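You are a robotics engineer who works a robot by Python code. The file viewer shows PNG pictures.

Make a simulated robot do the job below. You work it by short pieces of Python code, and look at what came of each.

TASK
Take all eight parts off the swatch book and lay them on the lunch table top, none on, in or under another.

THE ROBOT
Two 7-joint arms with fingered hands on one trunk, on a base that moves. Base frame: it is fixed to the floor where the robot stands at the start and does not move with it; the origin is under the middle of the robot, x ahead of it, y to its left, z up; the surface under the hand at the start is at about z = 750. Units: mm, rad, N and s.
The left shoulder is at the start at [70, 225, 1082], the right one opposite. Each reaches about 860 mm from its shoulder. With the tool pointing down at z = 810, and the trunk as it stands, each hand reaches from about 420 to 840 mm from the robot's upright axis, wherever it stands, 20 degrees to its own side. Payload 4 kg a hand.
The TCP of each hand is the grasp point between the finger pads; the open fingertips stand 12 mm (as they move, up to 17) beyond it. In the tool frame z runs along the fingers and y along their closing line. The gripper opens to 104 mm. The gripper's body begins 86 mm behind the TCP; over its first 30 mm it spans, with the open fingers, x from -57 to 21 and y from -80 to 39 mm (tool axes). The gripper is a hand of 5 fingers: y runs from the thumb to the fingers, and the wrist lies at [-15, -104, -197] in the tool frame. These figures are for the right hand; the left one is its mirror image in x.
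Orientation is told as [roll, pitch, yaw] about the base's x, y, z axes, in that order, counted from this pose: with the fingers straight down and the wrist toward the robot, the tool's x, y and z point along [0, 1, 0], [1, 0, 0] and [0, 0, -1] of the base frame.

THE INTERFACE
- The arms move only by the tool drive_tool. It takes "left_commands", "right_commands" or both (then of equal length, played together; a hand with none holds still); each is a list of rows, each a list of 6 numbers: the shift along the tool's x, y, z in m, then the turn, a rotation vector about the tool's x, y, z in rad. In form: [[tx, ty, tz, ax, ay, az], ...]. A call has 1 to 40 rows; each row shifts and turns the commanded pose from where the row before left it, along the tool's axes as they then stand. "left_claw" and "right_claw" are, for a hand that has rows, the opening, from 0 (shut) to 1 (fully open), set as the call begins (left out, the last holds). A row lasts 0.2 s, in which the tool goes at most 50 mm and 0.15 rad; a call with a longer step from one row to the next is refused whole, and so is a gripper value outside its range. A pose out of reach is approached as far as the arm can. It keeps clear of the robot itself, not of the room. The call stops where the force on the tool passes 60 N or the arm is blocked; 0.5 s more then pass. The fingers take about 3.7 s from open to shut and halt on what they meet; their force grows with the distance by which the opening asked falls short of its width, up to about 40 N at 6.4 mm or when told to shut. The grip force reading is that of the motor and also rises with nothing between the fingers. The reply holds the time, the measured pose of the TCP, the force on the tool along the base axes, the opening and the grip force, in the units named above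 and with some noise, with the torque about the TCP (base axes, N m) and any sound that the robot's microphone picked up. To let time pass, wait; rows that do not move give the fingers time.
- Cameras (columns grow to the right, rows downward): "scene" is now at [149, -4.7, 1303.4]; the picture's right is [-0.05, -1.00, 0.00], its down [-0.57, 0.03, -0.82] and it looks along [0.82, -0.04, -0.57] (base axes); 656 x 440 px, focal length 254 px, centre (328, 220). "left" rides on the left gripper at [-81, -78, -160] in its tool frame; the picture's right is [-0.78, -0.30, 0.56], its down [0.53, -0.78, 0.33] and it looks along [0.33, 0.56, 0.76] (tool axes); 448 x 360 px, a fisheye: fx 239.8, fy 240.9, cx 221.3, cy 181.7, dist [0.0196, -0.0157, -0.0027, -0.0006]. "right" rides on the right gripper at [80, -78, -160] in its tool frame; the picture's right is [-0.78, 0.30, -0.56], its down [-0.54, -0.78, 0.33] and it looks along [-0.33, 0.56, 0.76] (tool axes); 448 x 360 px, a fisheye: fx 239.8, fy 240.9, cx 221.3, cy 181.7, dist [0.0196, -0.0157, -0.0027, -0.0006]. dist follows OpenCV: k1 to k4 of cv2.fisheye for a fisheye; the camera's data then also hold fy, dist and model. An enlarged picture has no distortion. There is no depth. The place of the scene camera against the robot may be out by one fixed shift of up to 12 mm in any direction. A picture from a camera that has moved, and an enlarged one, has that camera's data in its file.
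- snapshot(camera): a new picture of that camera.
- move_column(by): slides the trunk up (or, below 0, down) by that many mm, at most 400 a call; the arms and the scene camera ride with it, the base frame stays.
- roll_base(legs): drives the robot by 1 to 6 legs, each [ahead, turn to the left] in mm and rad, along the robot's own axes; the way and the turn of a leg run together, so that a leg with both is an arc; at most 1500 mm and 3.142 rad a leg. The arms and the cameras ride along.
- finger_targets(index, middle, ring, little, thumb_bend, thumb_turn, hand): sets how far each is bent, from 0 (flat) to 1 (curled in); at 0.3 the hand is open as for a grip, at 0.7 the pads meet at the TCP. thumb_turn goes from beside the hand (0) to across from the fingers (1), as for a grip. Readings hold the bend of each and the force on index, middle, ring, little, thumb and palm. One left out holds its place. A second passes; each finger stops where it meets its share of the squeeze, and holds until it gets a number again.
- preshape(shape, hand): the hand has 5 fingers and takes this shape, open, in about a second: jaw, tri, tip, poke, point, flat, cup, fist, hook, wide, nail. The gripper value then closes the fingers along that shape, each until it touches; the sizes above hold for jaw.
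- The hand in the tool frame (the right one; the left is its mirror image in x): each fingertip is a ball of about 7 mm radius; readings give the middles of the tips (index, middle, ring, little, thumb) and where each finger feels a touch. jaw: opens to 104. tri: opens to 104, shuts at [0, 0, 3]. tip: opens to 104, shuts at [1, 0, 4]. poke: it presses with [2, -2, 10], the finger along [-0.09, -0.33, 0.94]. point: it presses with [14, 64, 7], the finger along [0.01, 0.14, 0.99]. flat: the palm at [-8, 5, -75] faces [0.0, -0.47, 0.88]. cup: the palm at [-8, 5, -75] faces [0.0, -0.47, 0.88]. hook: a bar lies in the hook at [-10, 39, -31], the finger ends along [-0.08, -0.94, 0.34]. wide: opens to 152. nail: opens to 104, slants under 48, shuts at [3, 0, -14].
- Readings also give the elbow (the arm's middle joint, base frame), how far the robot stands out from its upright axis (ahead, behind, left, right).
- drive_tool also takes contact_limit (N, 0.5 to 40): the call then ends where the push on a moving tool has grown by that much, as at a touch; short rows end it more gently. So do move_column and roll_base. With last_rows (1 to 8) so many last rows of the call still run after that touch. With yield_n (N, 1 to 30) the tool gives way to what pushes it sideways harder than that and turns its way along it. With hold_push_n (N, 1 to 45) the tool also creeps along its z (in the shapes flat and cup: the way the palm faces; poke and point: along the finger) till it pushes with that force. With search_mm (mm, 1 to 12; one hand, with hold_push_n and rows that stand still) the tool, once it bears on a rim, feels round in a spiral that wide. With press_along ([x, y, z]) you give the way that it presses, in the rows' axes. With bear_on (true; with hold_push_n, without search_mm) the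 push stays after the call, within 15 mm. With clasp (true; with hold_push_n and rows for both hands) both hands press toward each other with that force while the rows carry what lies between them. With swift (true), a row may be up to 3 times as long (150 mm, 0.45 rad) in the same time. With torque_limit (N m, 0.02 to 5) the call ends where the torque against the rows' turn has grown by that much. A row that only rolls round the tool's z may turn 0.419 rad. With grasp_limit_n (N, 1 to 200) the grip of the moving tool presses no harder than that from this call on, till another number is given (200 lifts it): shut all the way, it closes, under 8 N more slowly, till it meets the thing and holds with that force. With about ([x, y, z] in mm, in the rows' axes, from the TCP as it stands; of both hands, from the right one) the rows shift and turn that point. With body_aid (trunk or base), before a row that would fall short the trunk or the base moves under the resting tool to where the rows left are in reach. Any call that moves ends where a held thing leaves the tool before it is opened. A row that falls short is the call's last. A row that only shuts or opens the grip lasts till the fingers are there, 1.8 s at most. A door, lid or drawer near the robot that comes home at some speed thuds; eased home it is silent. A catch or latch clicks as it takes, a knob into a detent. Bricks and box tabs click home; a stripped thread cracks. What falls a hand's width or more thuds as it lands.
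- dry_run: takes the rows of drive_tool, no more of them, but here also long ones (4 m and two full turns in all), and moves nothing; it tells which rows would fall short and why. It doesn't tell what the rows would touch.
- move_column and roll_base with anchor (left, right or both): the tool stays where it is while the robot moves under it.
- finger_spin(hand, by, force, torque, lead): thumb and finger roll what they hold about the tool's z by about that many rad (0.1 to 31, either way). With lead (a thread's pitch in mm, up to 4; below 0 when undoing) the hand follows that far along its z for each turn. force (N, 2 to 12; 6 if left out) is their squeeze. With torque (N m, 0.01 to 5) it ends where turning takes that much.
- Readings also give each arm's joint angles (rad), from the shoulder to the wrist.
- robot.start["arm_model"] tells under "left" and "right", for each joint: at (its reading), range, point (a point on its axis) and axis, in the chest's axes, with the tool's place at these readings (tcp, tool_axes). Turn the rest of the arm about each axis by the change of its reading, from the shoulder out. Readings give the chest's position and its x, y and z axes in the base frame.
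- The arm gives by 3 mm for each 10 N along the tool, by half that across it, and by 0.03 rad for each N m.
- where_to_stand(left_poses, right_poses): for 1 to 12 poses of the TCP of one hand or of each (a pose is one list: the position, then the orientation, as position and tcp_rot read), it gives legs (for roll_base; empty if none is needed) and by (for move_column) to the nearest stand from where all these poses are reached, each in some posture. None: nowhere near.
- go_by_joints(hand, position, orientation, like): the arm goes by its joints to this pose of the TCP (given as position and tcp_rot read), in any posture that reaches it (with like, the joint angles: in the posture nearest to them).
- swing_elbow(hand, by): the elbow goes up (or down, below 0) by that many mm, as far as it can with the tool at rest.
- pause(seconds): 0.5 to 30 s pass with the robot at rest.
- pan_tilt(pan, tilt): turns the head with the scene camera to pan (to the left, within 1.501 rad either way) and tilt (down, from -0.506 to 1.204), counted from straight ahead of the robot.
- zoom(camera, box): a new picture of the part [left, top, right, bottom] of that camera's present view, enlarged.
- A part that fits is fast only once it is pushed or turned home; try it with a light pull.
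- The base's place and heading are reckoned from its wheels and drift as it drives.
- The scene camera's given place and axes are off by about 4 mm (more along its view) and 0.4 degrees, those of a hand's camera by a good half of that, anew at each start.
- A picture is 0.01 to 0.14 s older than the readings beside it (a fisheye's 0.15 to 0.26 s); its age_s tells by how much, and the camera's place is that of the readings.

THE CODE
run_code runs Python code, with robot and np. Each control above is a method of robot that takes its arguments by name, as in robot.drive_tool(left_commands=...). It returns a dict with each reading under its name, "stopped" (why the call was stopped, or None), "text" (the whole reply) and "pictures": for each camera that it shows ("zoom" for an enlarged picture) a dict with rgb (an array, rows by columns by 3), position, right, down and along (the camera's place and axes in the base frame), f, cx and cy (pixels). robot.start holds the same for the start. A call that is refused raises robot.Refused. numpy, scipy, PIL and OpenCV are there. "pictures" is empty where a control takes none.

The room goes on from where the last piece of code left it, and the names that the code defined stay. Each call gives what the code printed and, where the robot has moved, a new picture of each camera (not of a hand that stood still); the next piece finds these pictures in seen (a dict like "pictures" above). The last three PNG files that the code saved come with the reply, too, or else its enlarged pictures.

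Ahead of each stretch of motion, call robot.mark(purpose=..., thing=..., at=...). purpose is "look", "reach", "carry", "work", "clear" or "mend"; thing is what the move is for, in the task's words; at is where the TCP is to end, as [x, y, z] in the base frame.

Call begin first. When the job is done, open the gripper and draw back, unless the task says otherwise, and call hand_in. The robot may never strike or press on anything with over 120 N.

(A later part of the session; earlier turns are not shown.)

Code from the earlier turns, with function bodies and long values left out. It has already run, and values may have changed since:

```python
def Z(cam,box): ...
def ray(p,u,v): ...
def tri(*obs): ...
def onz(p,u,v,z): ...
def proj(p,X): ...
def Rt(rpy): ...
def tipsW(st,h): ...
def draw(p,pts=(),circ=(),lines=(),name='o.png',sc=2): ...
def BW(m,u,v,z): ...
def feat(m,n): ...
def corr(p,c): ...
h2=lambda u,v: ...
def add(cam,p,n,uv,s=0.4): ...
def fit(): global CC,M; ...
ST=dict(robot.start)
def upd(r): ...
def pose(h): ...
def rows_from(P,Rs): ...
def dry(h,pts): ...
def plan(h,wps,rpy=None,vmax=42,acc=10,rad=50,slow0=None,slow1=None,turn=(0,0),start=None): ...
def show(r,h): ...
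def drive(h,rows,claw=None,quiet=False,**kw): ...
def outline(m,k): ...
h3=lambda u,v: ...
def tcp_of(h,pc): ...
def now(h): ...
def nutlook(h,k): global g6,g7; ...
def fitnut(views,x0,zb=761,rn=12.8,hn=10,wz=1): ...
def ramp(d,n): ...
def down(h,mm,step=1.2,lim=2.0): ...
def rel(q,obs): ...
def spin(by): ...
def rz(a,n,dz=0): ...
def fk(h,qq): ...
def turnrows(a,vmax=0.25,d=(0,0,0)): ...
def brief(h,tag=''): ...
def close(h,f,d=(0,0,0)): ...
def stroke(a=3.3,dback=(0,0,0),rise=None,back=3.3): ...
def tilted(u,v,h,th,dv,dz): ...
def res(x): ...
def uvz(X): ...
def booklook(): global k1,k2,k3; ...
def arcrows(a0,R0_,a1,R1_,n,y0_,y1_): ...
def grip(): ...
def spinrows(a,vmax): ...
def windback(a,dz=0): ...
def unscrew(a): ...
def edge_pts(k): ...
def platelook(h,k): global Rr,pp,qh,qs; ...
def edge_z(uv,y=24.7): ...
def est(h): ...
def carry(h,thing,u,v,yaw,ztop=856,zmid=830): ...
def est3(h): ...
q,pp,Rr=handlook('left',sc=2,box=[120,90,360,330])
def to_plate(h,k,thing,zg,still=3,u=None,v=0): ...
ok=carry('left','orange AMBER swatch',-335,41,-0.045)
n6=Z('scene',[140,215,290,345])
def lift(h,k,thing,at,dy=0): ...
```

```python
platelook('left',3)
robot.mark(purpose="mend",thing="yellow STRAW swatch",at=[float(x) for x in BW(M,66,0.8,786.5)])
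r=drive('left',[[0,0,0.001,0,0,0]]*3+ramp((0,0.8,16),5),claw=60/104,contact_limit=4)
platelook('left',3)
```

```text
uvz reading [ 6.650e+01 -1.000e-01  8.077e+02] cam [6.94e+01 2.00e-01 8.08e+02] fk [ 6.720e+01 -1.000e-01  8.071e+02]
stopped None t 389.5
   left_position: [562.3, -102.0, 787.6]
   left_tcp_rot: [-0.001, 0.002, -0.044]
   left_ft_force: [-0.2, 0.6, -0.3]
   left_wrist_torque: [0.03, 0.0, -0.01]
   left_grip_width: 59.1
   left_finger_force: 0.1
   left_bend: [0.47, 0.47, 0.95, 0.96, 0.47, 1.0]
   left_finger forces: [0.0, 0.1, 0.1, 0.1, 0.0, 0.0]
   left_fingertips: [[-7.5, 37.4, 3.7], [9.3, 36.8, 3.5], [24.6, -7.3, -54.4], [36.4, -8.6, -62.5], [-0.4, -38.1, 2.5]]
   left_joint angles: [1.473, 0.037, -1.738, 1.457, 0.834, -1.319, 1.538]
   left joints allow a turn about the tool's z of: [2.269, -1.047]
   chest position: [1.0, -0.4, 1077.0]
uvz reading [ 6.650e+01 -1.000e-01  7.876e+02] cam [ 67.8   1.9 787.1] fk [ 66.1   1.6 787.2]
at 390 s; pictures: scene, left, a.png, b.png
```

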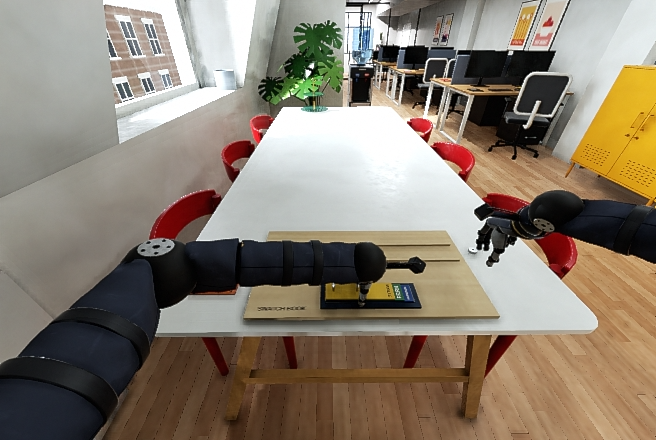

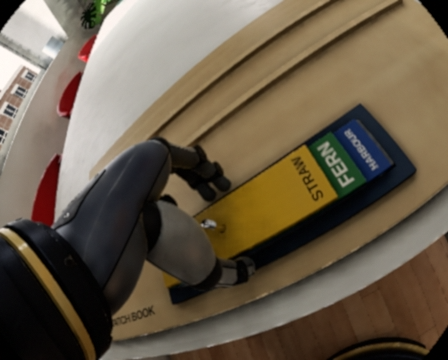

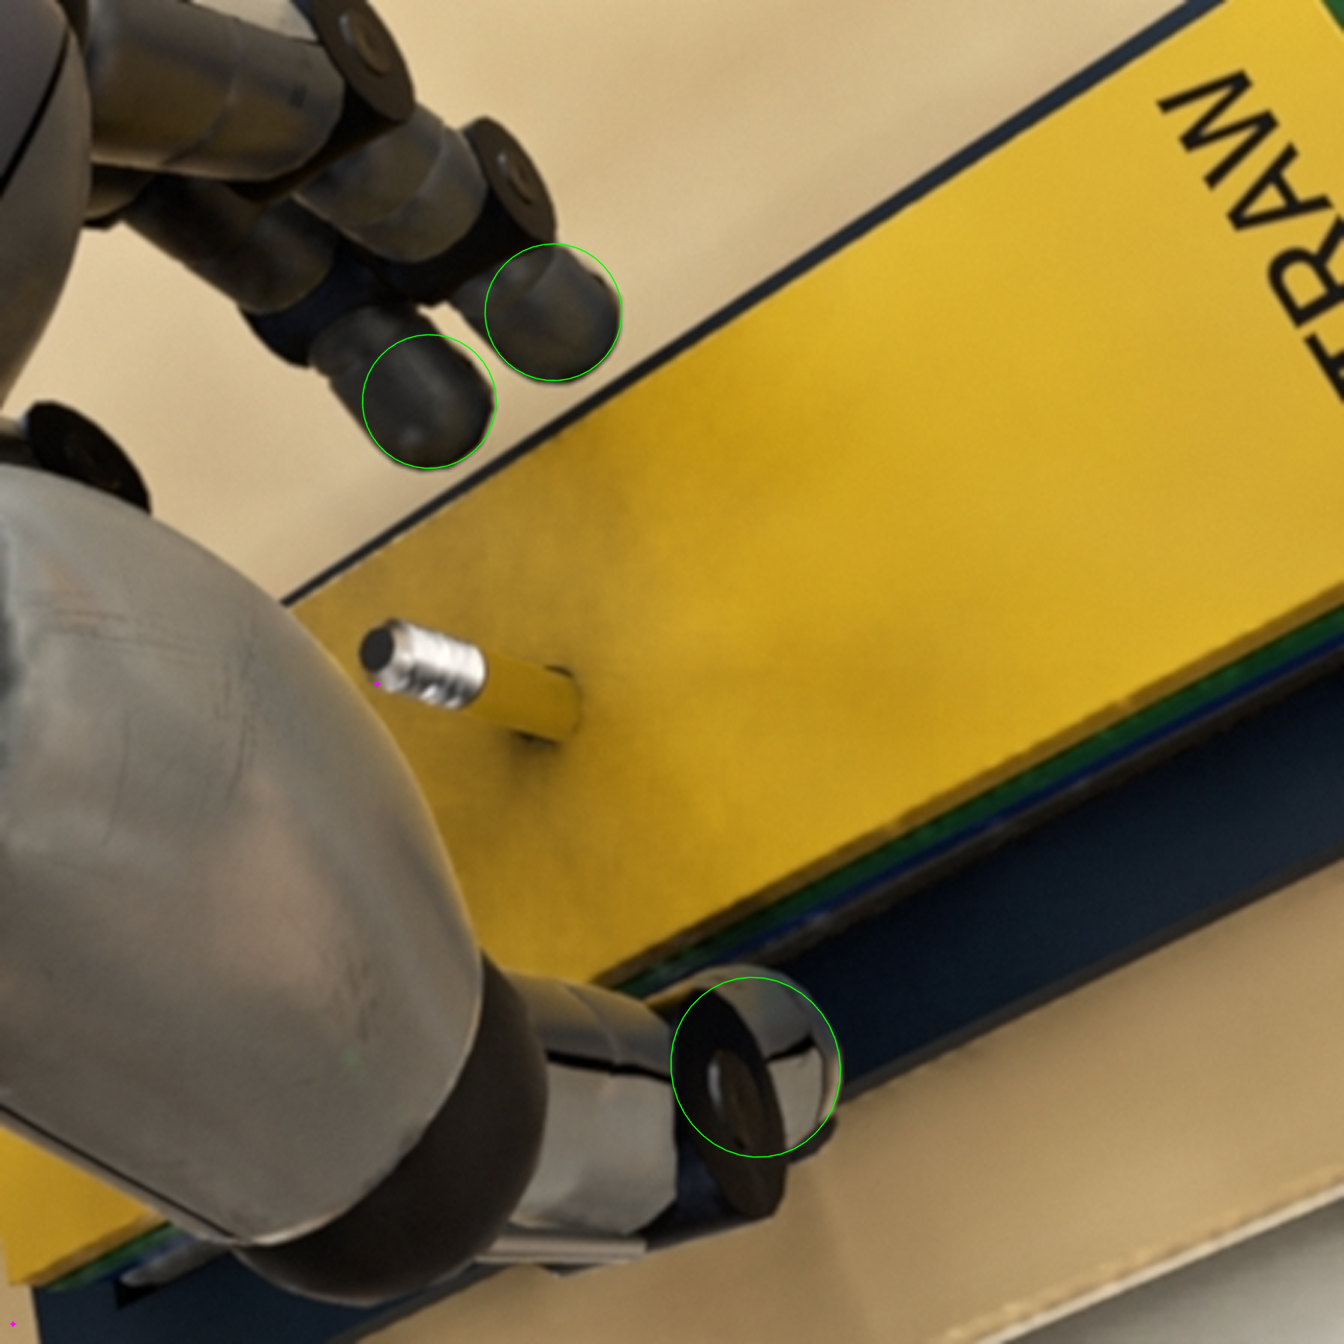

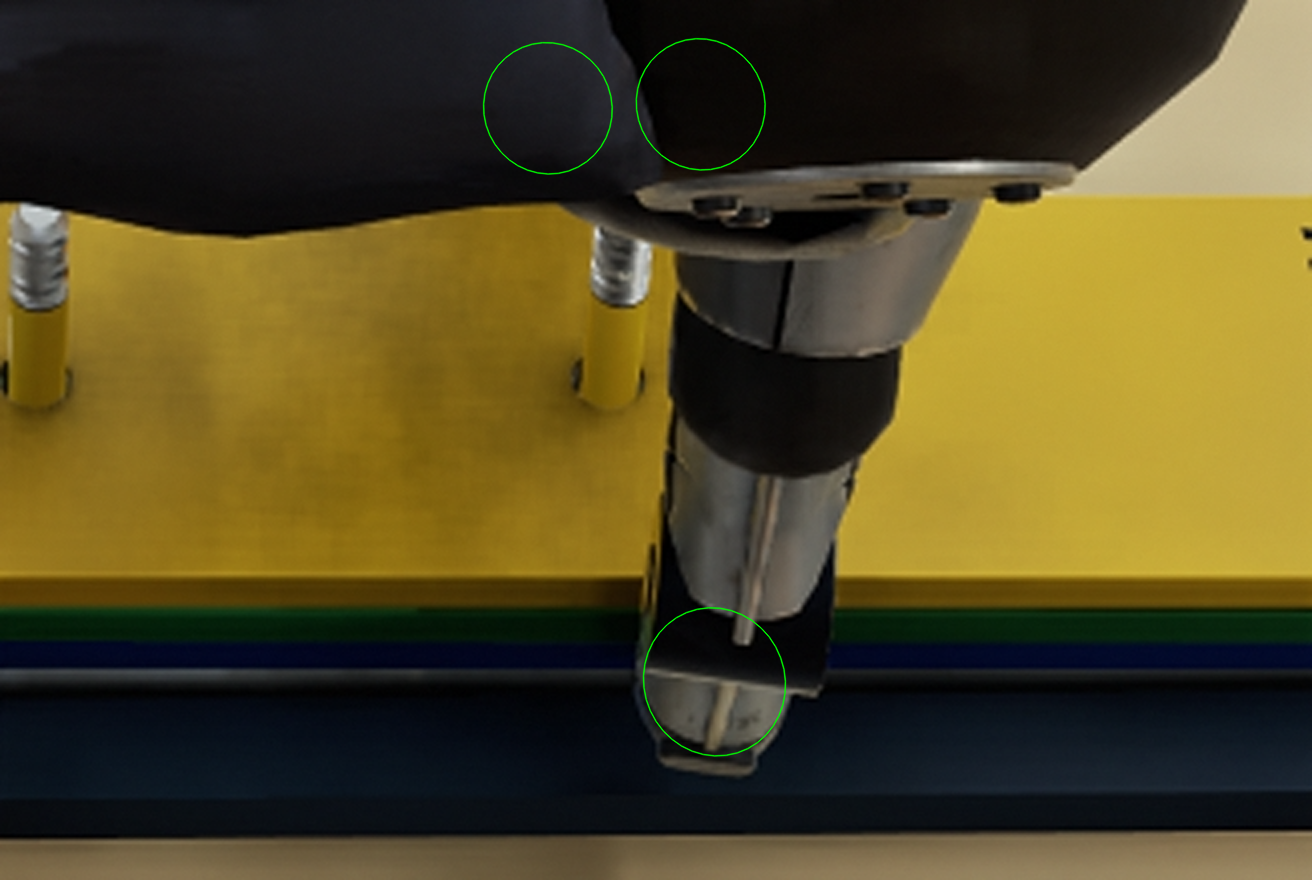

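```python
robot.mark(purpose="mend",thing="yellow STRAW swatch",at=[float(x) for x in BW(M,66,0.8,785.2)])
r=close('left',6,(0,0,2.2))
if 'left_mean force' not in r: r=drive('left',[[0]*6]*3,quiet=True)
show(r,'left');platelook('left',3)
```

```text
stopped None t 391.1
   left_position: [563.1, -103.4, 786.2]
   left_tcp_rot: [-0.002, 0.001, -0.044]
   left_ft_force: [-0.7, -0.2, 0.1]
   left_mean force: [-0.04, -0.03, 0.25]
   left_wrist_torque: [0.02, -0.03, 0.0]
   left_grip_width: 44.8
   left_finger_force: 6.0
   left_bend: [0.53, 0.53, 0.99, 1.0, 0.52, 1.0]
   left_finger forces: [3.3, 3.1, 0.1, 0.0, 6.2, 0.0]
   left_fingertips: [[-7.4, 29.0, 3.8], [9.6, 29.1, 3.9], [23.5, -6.9, -60.9], [35.3, -7.0, -66.9], [0.4, -31.6, 2.5]]
   left_touch: [[-8.2, 24.0, 3.5], [9.7, 23.7, 3.9], -, -, [-0.6, -25.5, 3.6]]
   left_joint angles: [1.47, 0.035, -1.74, 1.454, 0.831, -1.316, 1.539]
   left joints allow a turn about the tool's z of: [2.269, -1.047]
   chest position: [1.0, -0.4, 1077.0]
uvz reading [6.780e+01 7.000e-01 7.862e+02] cam [ 68.5   1.9 785.7] fk [ 66.8   1.6 785.4]
at 391 s; pictures: scene, left, a.png, b.png
```

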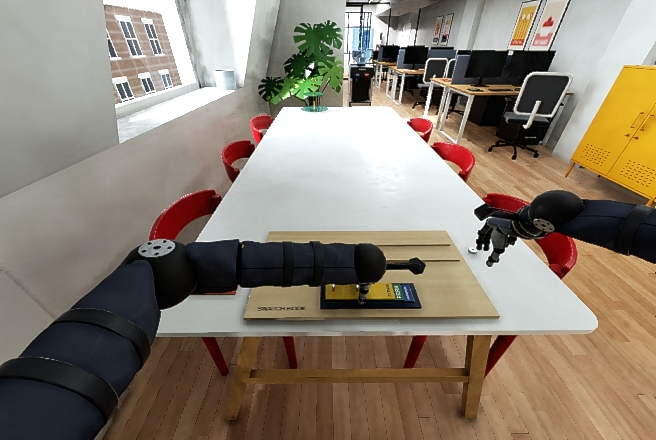

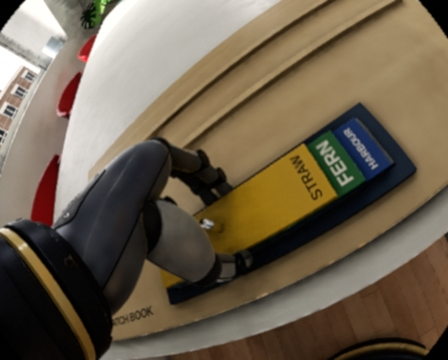

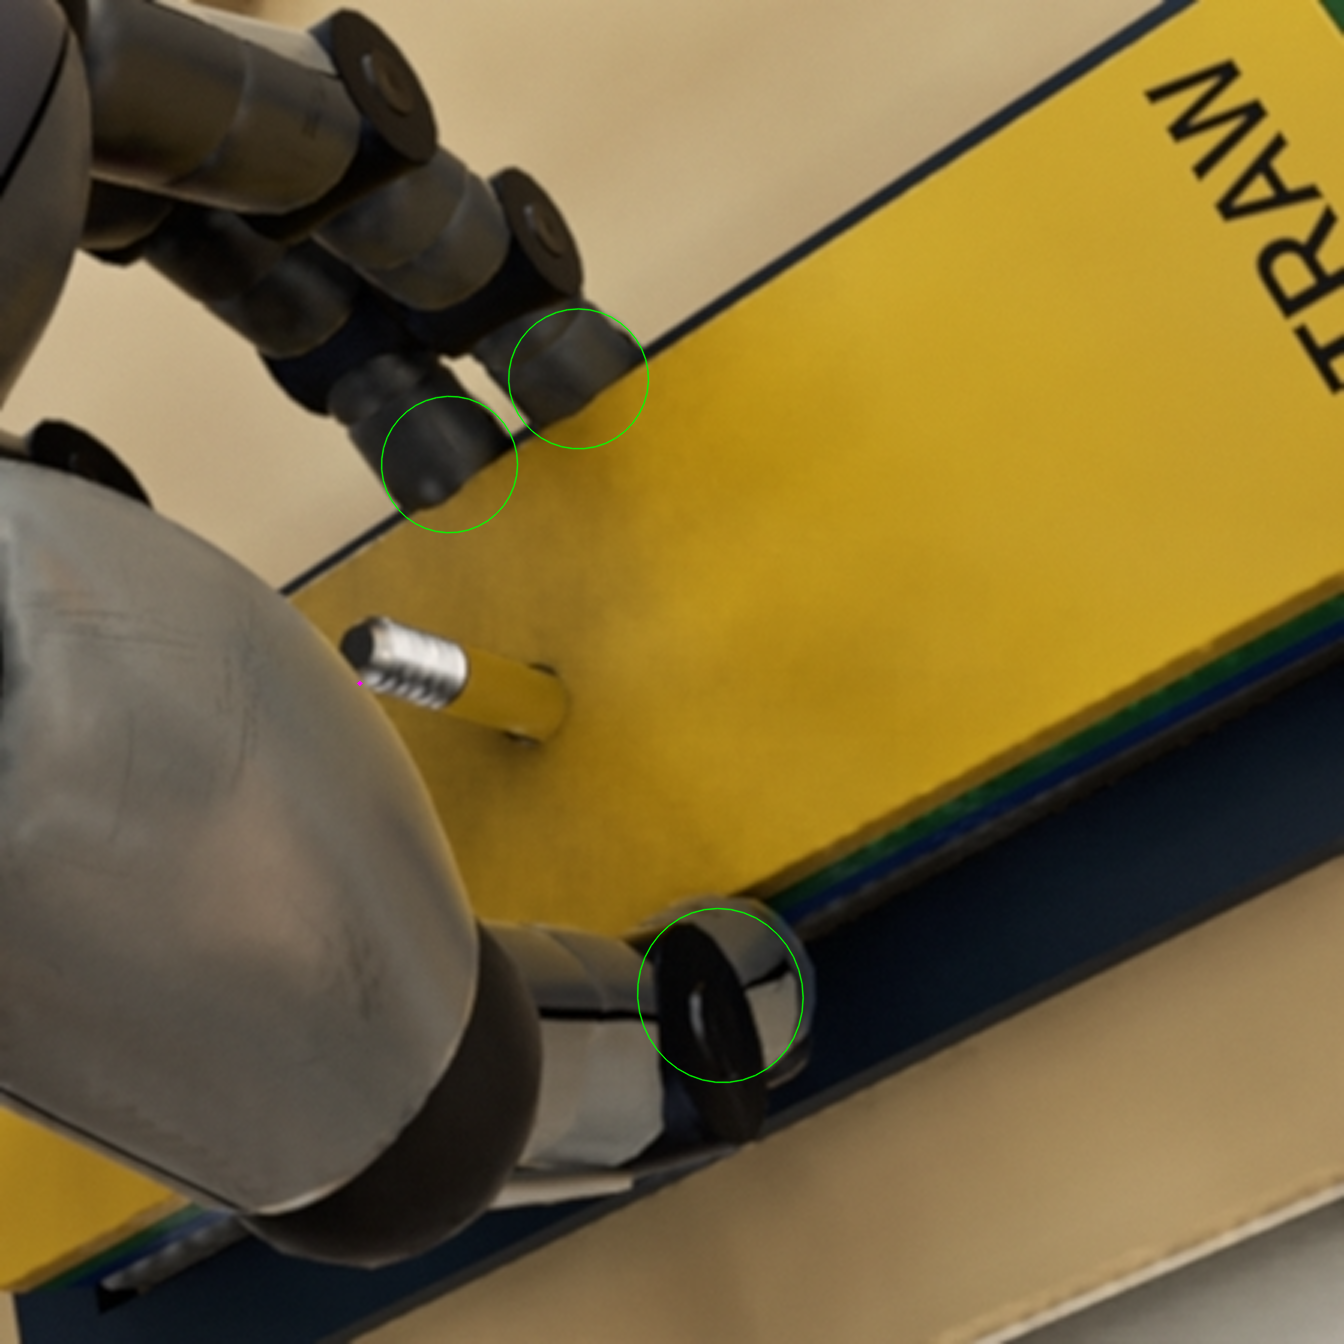

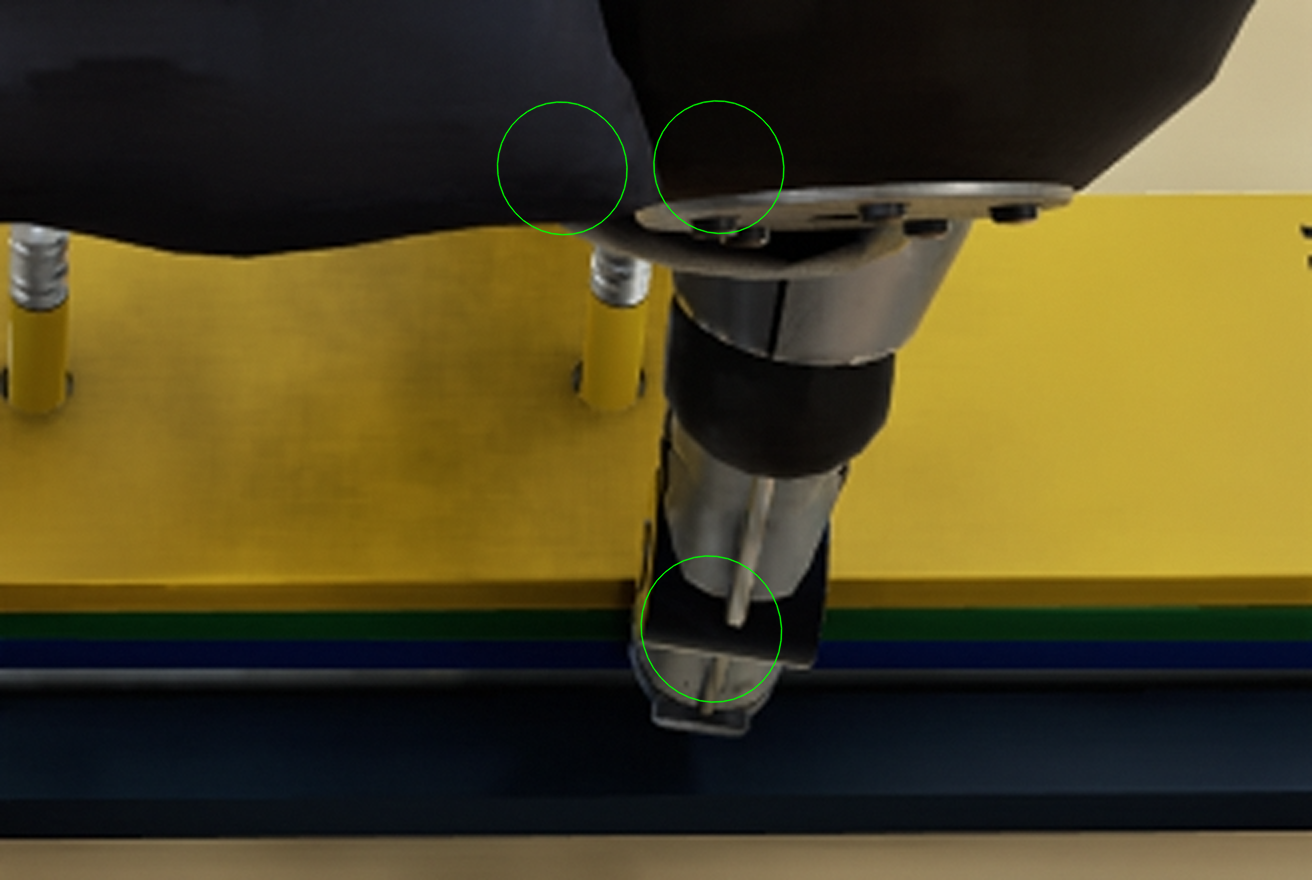

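```python
def lift(h,mm,thing,at,dy=0):
    robot.mark(purpose="carry",thing=thing,at=[float(x) for x in at])
    n=int(np.ceil((mm-5)/3.2));st_=[1,2]+[(mm-5)/n]*n+[2]
    rows=[[0,0,-x/1000,0,0,0] for x in st_];rows[0][1]=dy/1000
    r=drive(h,rows,contact_limit=2.5,quiet=True);brief(h,'lift')
    draw(Z('scene',[312,250,428,320]),name='b.png')
    draw(Z(h,[150,150,290,290] if h=='right' else [165,150,305,290]),name='a.png')
lift('left',42,'yellow STRAW swatch',BW(M,-332,-36,762))
```

```text
lift None t 394.6 [562.9, -101.4, 827.6] [-0.002, 0.003, -0.044] F [0.0, 1.2, -0.5] w 44.8 ff [3.2, 2.8, 0.0, 0.1, 6.2, 0.0]
at 395 s; pictures: scene, left, b.png, a.png
```

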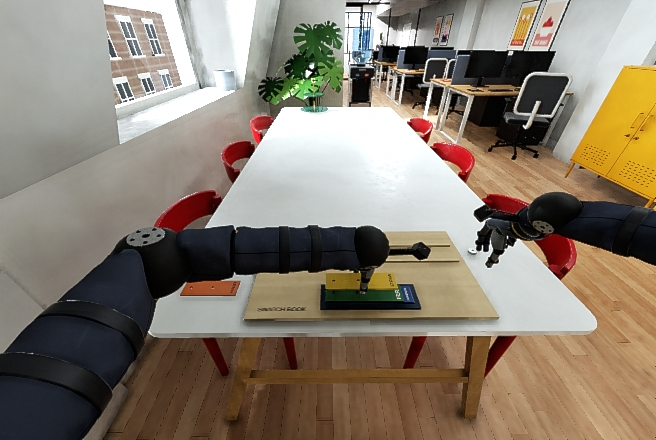

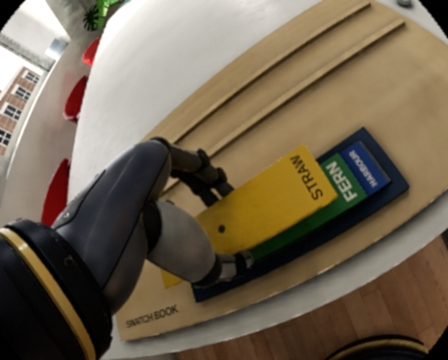

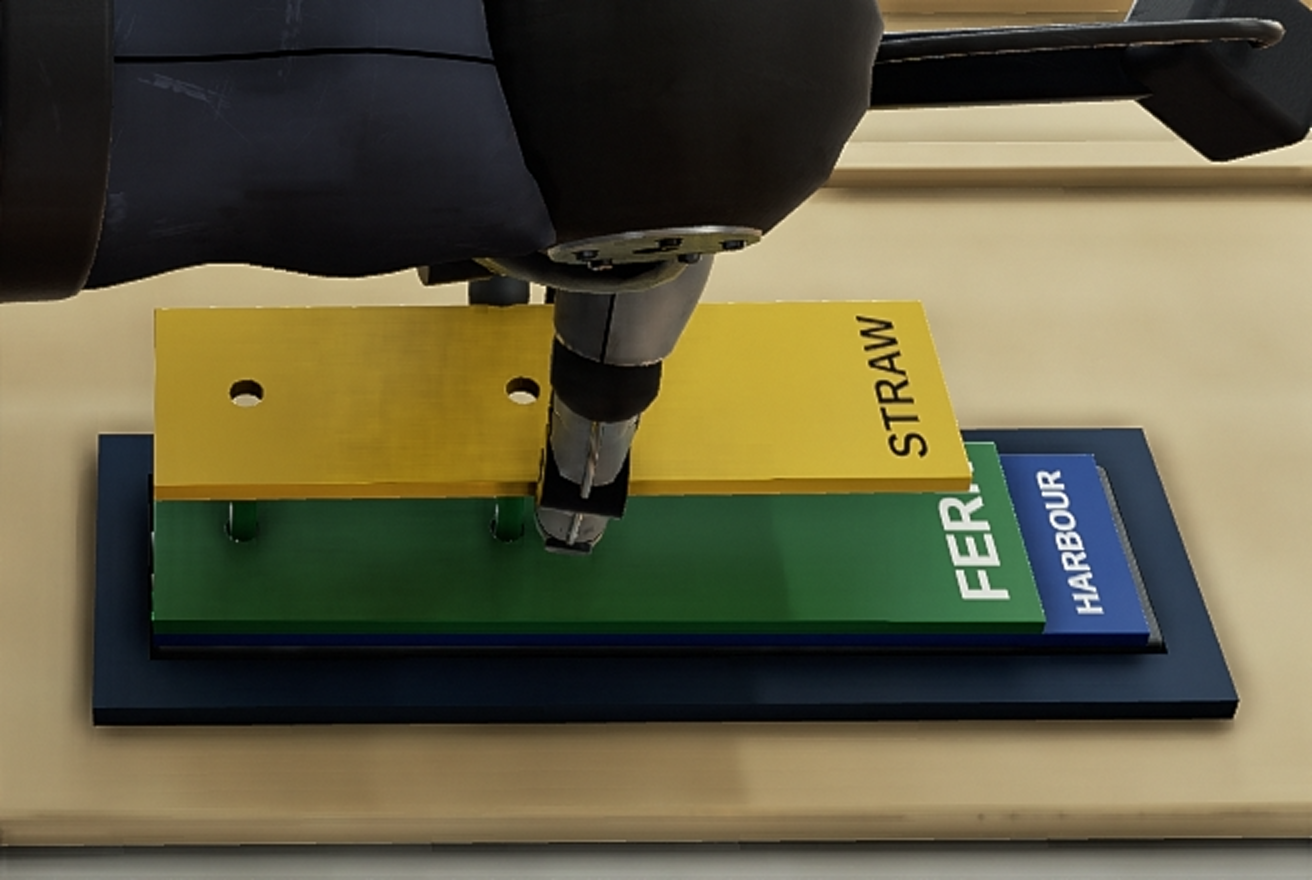

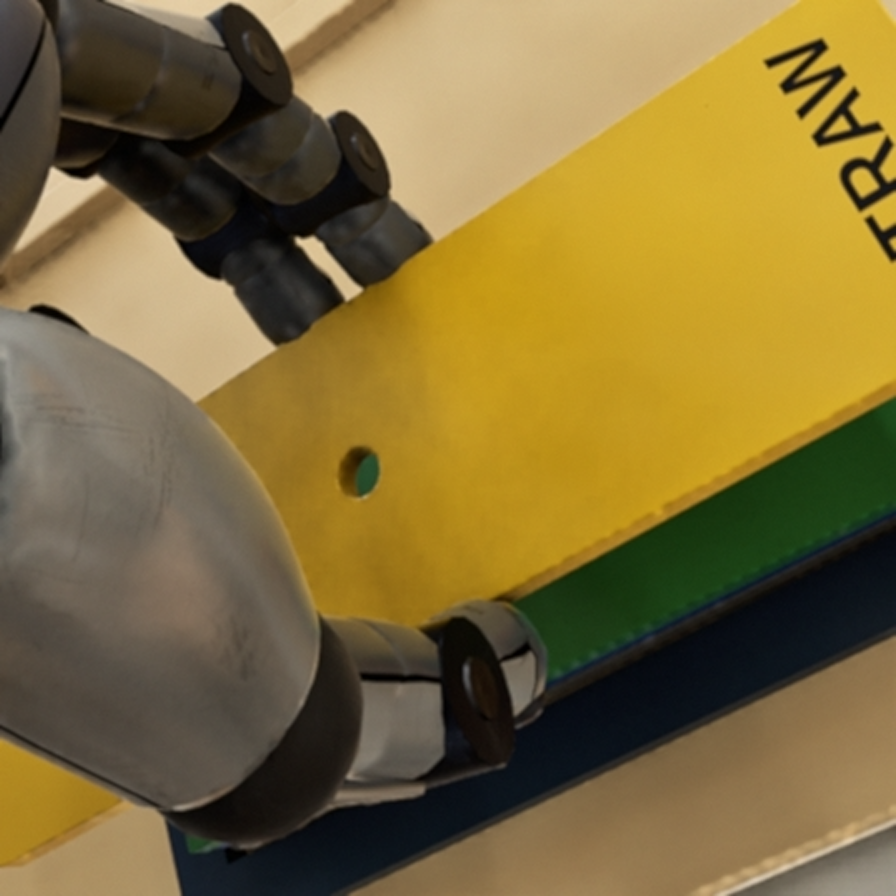

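```python
ok=carry('left','yellow STRAW swatch',-330,-37,-0.045)
assert ok and ST['stopped'] and 'force on the tool changed' in ST['stopped'] and ST['left_position'][2]<765
p0=est('left')
rows=[[0]*6]*3+plan('left',[(p0[0],p0[1],900)],None,vmax=36,acc=9,slow0=(6,6),start=(p0,pose('left')[1]))
tx=robot.dry_run(left_commands=rows)['text'];print(tx.split('\n')[0]);assert 'every row' in tx
robot.mark(purpose="clear",thing="yellow STRAW swatch",at=[float(p0[0]),float(p0[1]),900])
r=drive('left',rows,claw=60/104,quiet=True);brief('left')
n6=Z('scene',[140,215,290,345]);draw(n6,name='c.png',sc=1)
G=BW(M,78,0.5,780)
rows=plan('right',[BW(M,78,0.5,868),G+[0,0,4]],[0,0,-0.045],vmax=40,acc=8,rad=[(70,30)],slow1=(10,6),turn=(0,40))
tx=robot.dry_run(right_commands=rows)['text'];print(tx.split('\n')[0]);assert 'every row' in tx
robot.mark(purpose="reach",thing="green FERN swatch",at=[float(x) for x in G])
r=drive('right',rows,claw=62/104)
platelook('right',4)
```

```text
[543. 296. 767.] 18 every row is in reach
carry None t 398.6 [544.2, 298.2, 768.4] [-0.002, 0.002, -0.043] F [-0.7, 0.7, -1.2] w 45.2 ff [3.1, 2.8, 0.0, 0.0, 6.0, 0.0]
down stopped in row 8 (left hand): the force on the tool changed by as much as was asked; the commanded pose now lies on the row's line, as far along as the tool got t 400.7 [544.3, 296.9, 761.3] [-0.002, 0.001, -0.046] F [0.2, -0.2, 0.1] w 45.7 ff [3.8, 3.2, 0.1, 0.0, 6.2, 0.0]
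every row is in reach
 None t 404.4 [545.6, 297.8, 899.9] [-0.002, 0.002, -0.043] F [0.0, 0.6, 0.7] w 60.1 ff [0.1, 0.1, 0.0, 0.0, 0.0, 0.0]
every row is in reach
stopped None t 407.9
   right_position: [560.3, -114.0, 785.4]
   right_tcp_rot: [0.001, 0.001, -0.044]
   right_ft_force: [0.8, 0.4, 0.2]
   right_wrist_torque: [-0.04, 0.01, 0.0]
   right_grip_width: 62.3
   right_finger_force: 0.0
   right_bend: [0.46, 0.46, 0.95, 0.96, 0.46, 1.0]
   right_finger forces: [0.0, 0.1, 0.0, 0.0, 0.0, 0.0]
   right_fingertips: [[8.8, 38.1, 3.9], [-8.0, 37.5, 3.9], [-24.8, -6.8, -55.3], [-36.3, -8.4, -62.1], [0.1, -38.1, 3.1]]
   right_joint angles: [1.742, 0.564, -2.091, 1.881, -2.286, 1.068, -1.471]
   right joints allow a turn about the tool's z of: [5.236, -0.698]
   chest position: [-0.1, 0.7, 1078.2]
uvz reading [ 78.6  -1.6 785.4] cam [7.890e+01 4.000e-01 7.839e+02] fk [ 78.6  -1.  785.8]
at 408 s; pictures: scene, right, left, c.png, a.png, b.png
```

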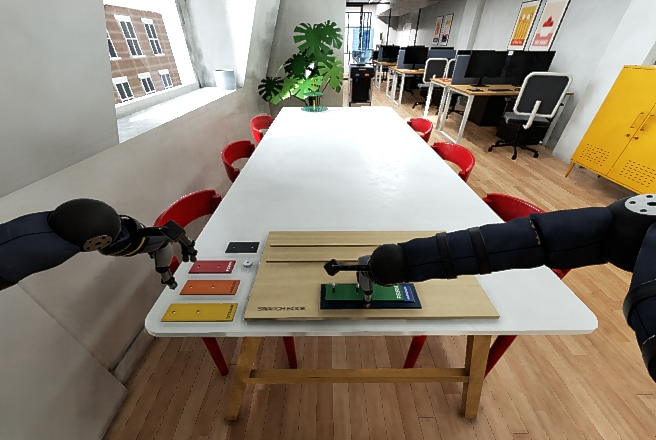

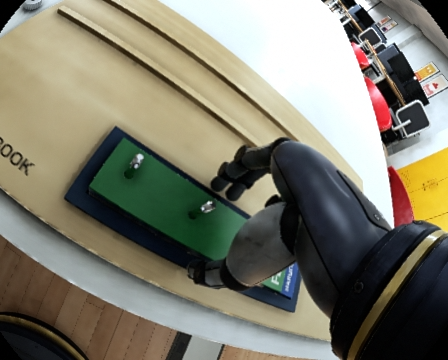

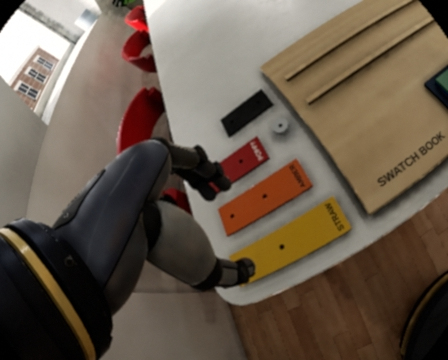

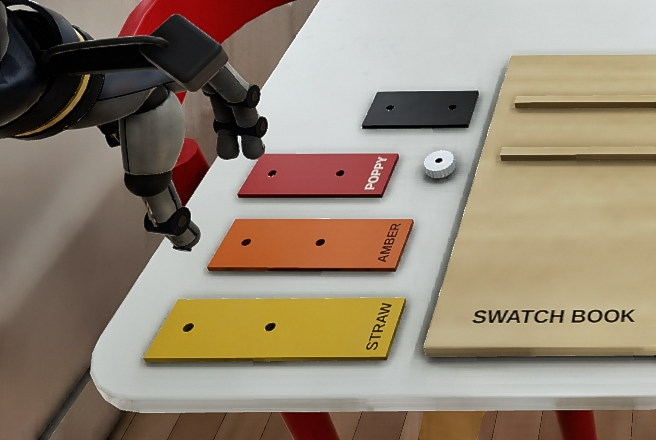

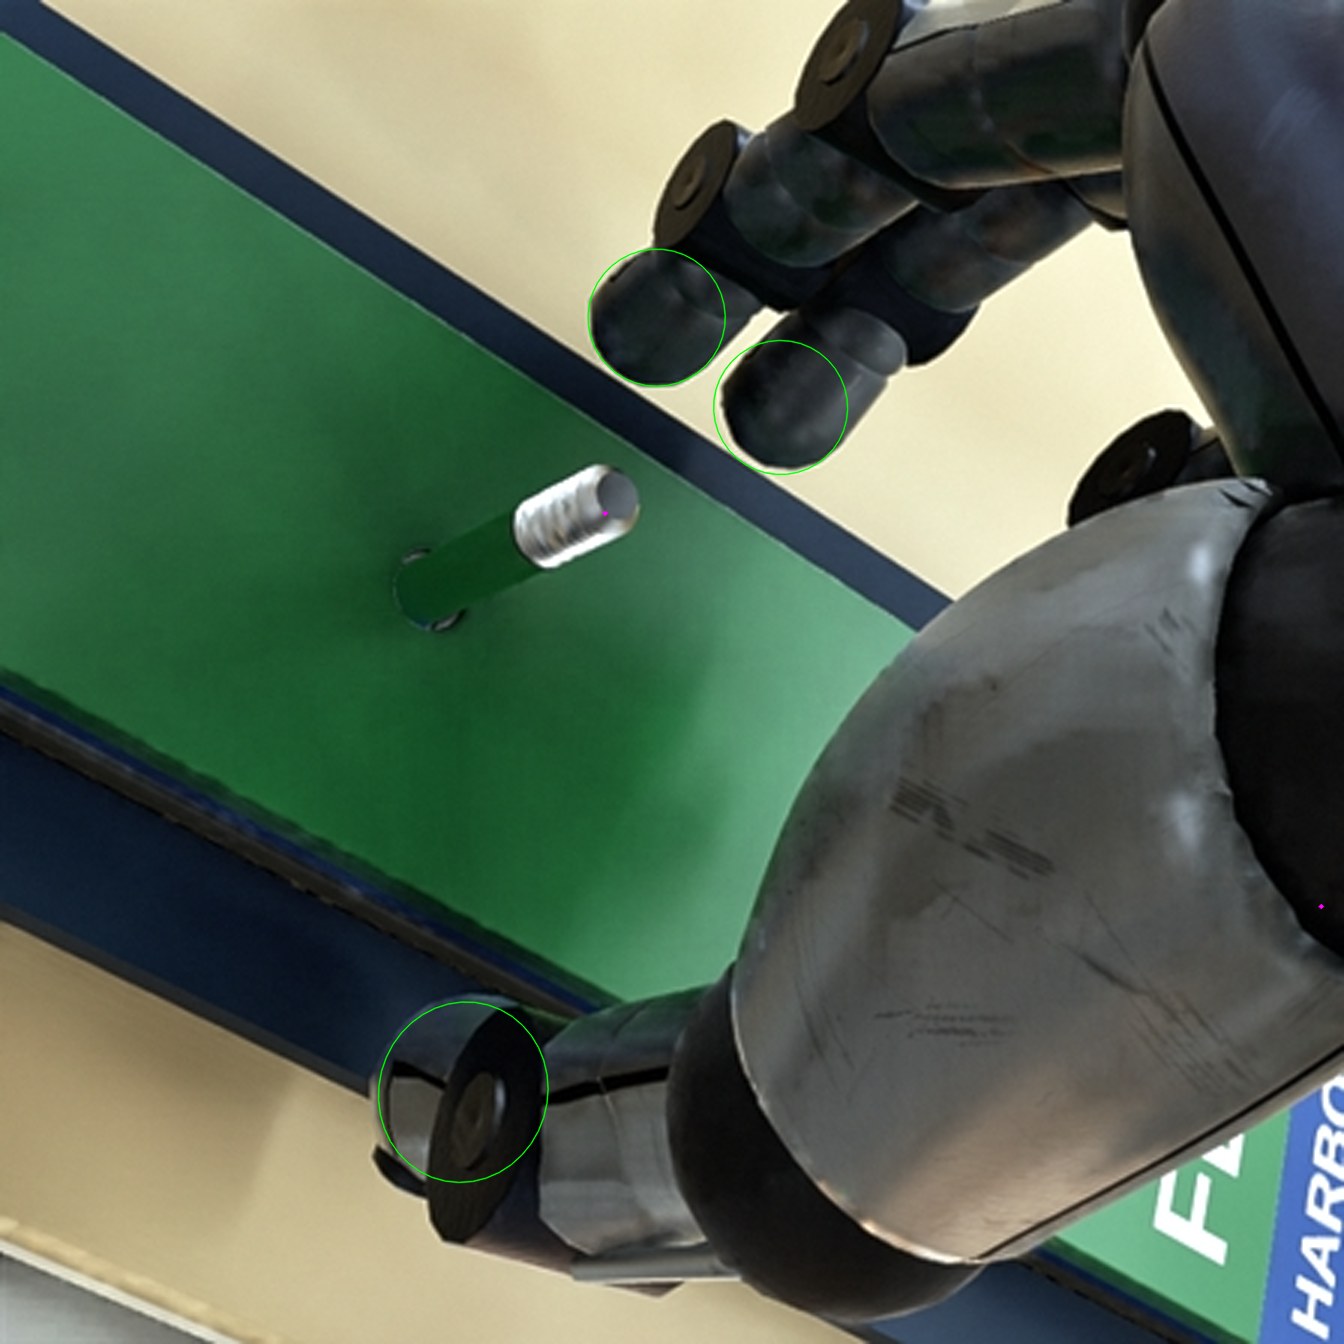

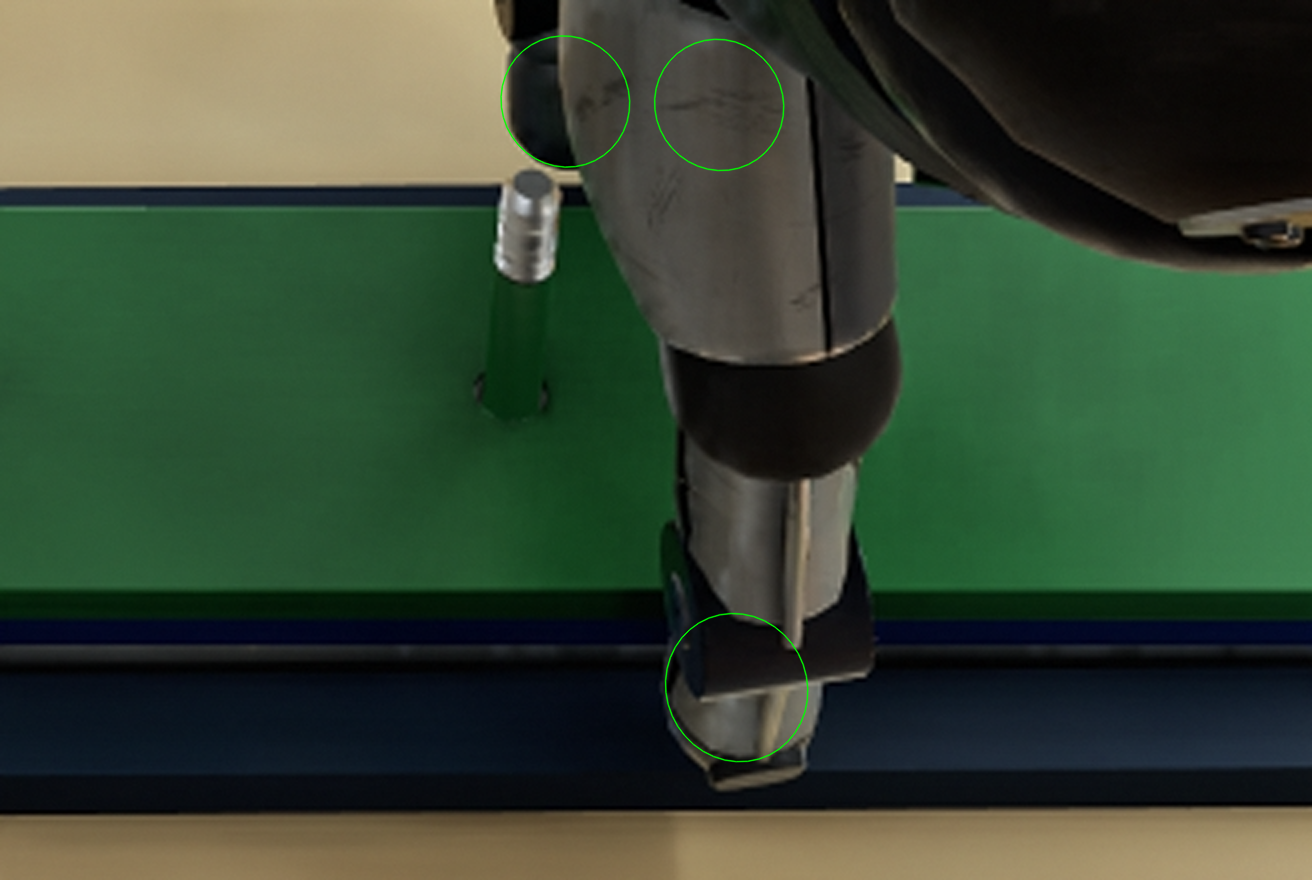

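```python
def tool_at(uv,zt):
    o,dd=ray(qh,*h3(*uv));ot=Rr.T@(o-pp);dl=Rr.T@dd;return (ot+dl*(zt-ot[2])/dl[2]).round(1)
print('far edge',tool_at((0,33),7),tool_at((700,487),7),'hole',tool_at((432,590),7),'post top',tool_at((616,493),7-32.3),'near',tool_at((0,668),7),tool_at((600,995),7))
hy=tool_at((616,493),7-32.3)
dl=np.array([np.clip(hy[0]-18.3,-2,2),np.clip(hy[1]+0.7,-2,2),3.5]);print(dl)
robot.mark(purpose="reach",thing="green FERN swatch",at=[float(x) for x in G])
r=drive('right',ramp(dl,2)+[[0,0,0.0006,0,0,0]]*7,claw=55/104,contact_limit=1.6)
platelook('right',4)
```

```text
far edge [76.6 25.8  7. ] [-3.8 25.9  7. ] hole [18.5  0.9  7. ] post top [ 18.9   1.4 -25.3] near [ 49.7 -24.1   7. ] [-11.4 -24.6   7. ]
[0.6 2.  3.5]
stopped stopped in row 6 (right hand): the force on the tool changed by as much as was asked; the commanded pose now lies on the row's line, as far along as the tool got t 409.6
   right_position: [564.3, -114.9, 779.4]
   right_tcp_rot: [0.001, 0.001, -0.044]
   right_ft_force: [-0.2, -0.2, -0.1]
   right_wrist_torque: [0.0, -0.03, 0.02]
   right_grip_width: 55.3
   right_finger_force: 0.1
   right_bend: [0.49, 0.49, 0.95, 0.96, 0.48, 1.0]
   right_finger forces: [0.1, 0.4, 0.0, 0.2, 0.3, 0.1]
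   right_fingertips: [[9.3, 33.7, 3.2], [-8.8, 34.1, 3.7], [-24.9, -5.9, -55.1], [-36.6, -7.7, -60.4], [0.1, -35.7, 2.9]]
   right_touch: [-, [-12.8, 34.0, 12.3], -, -, [4.1, -39.8, 11.7]]
   right_joint angles: [1.73, 0.557, -2.093, 1.864, -2.293, 1.059, -1.473]
   right joints allow a turn about the tool's z of: [5.236, -0.698]
   chest position: [-0.2, 0.7, 1078.1]
   stopped in row 6 (right hand): the force on the tool changed by as much as was asked; the commanded pose now lies on the row's line, as far along as the tool got
uvz reading [ 79.3   2.5 779.4] cam [ 78.2   2.4 778.7] fk [ 78.    1.7 780.5]
at 410 s; pictures: scene, right, a.png, b.png
```

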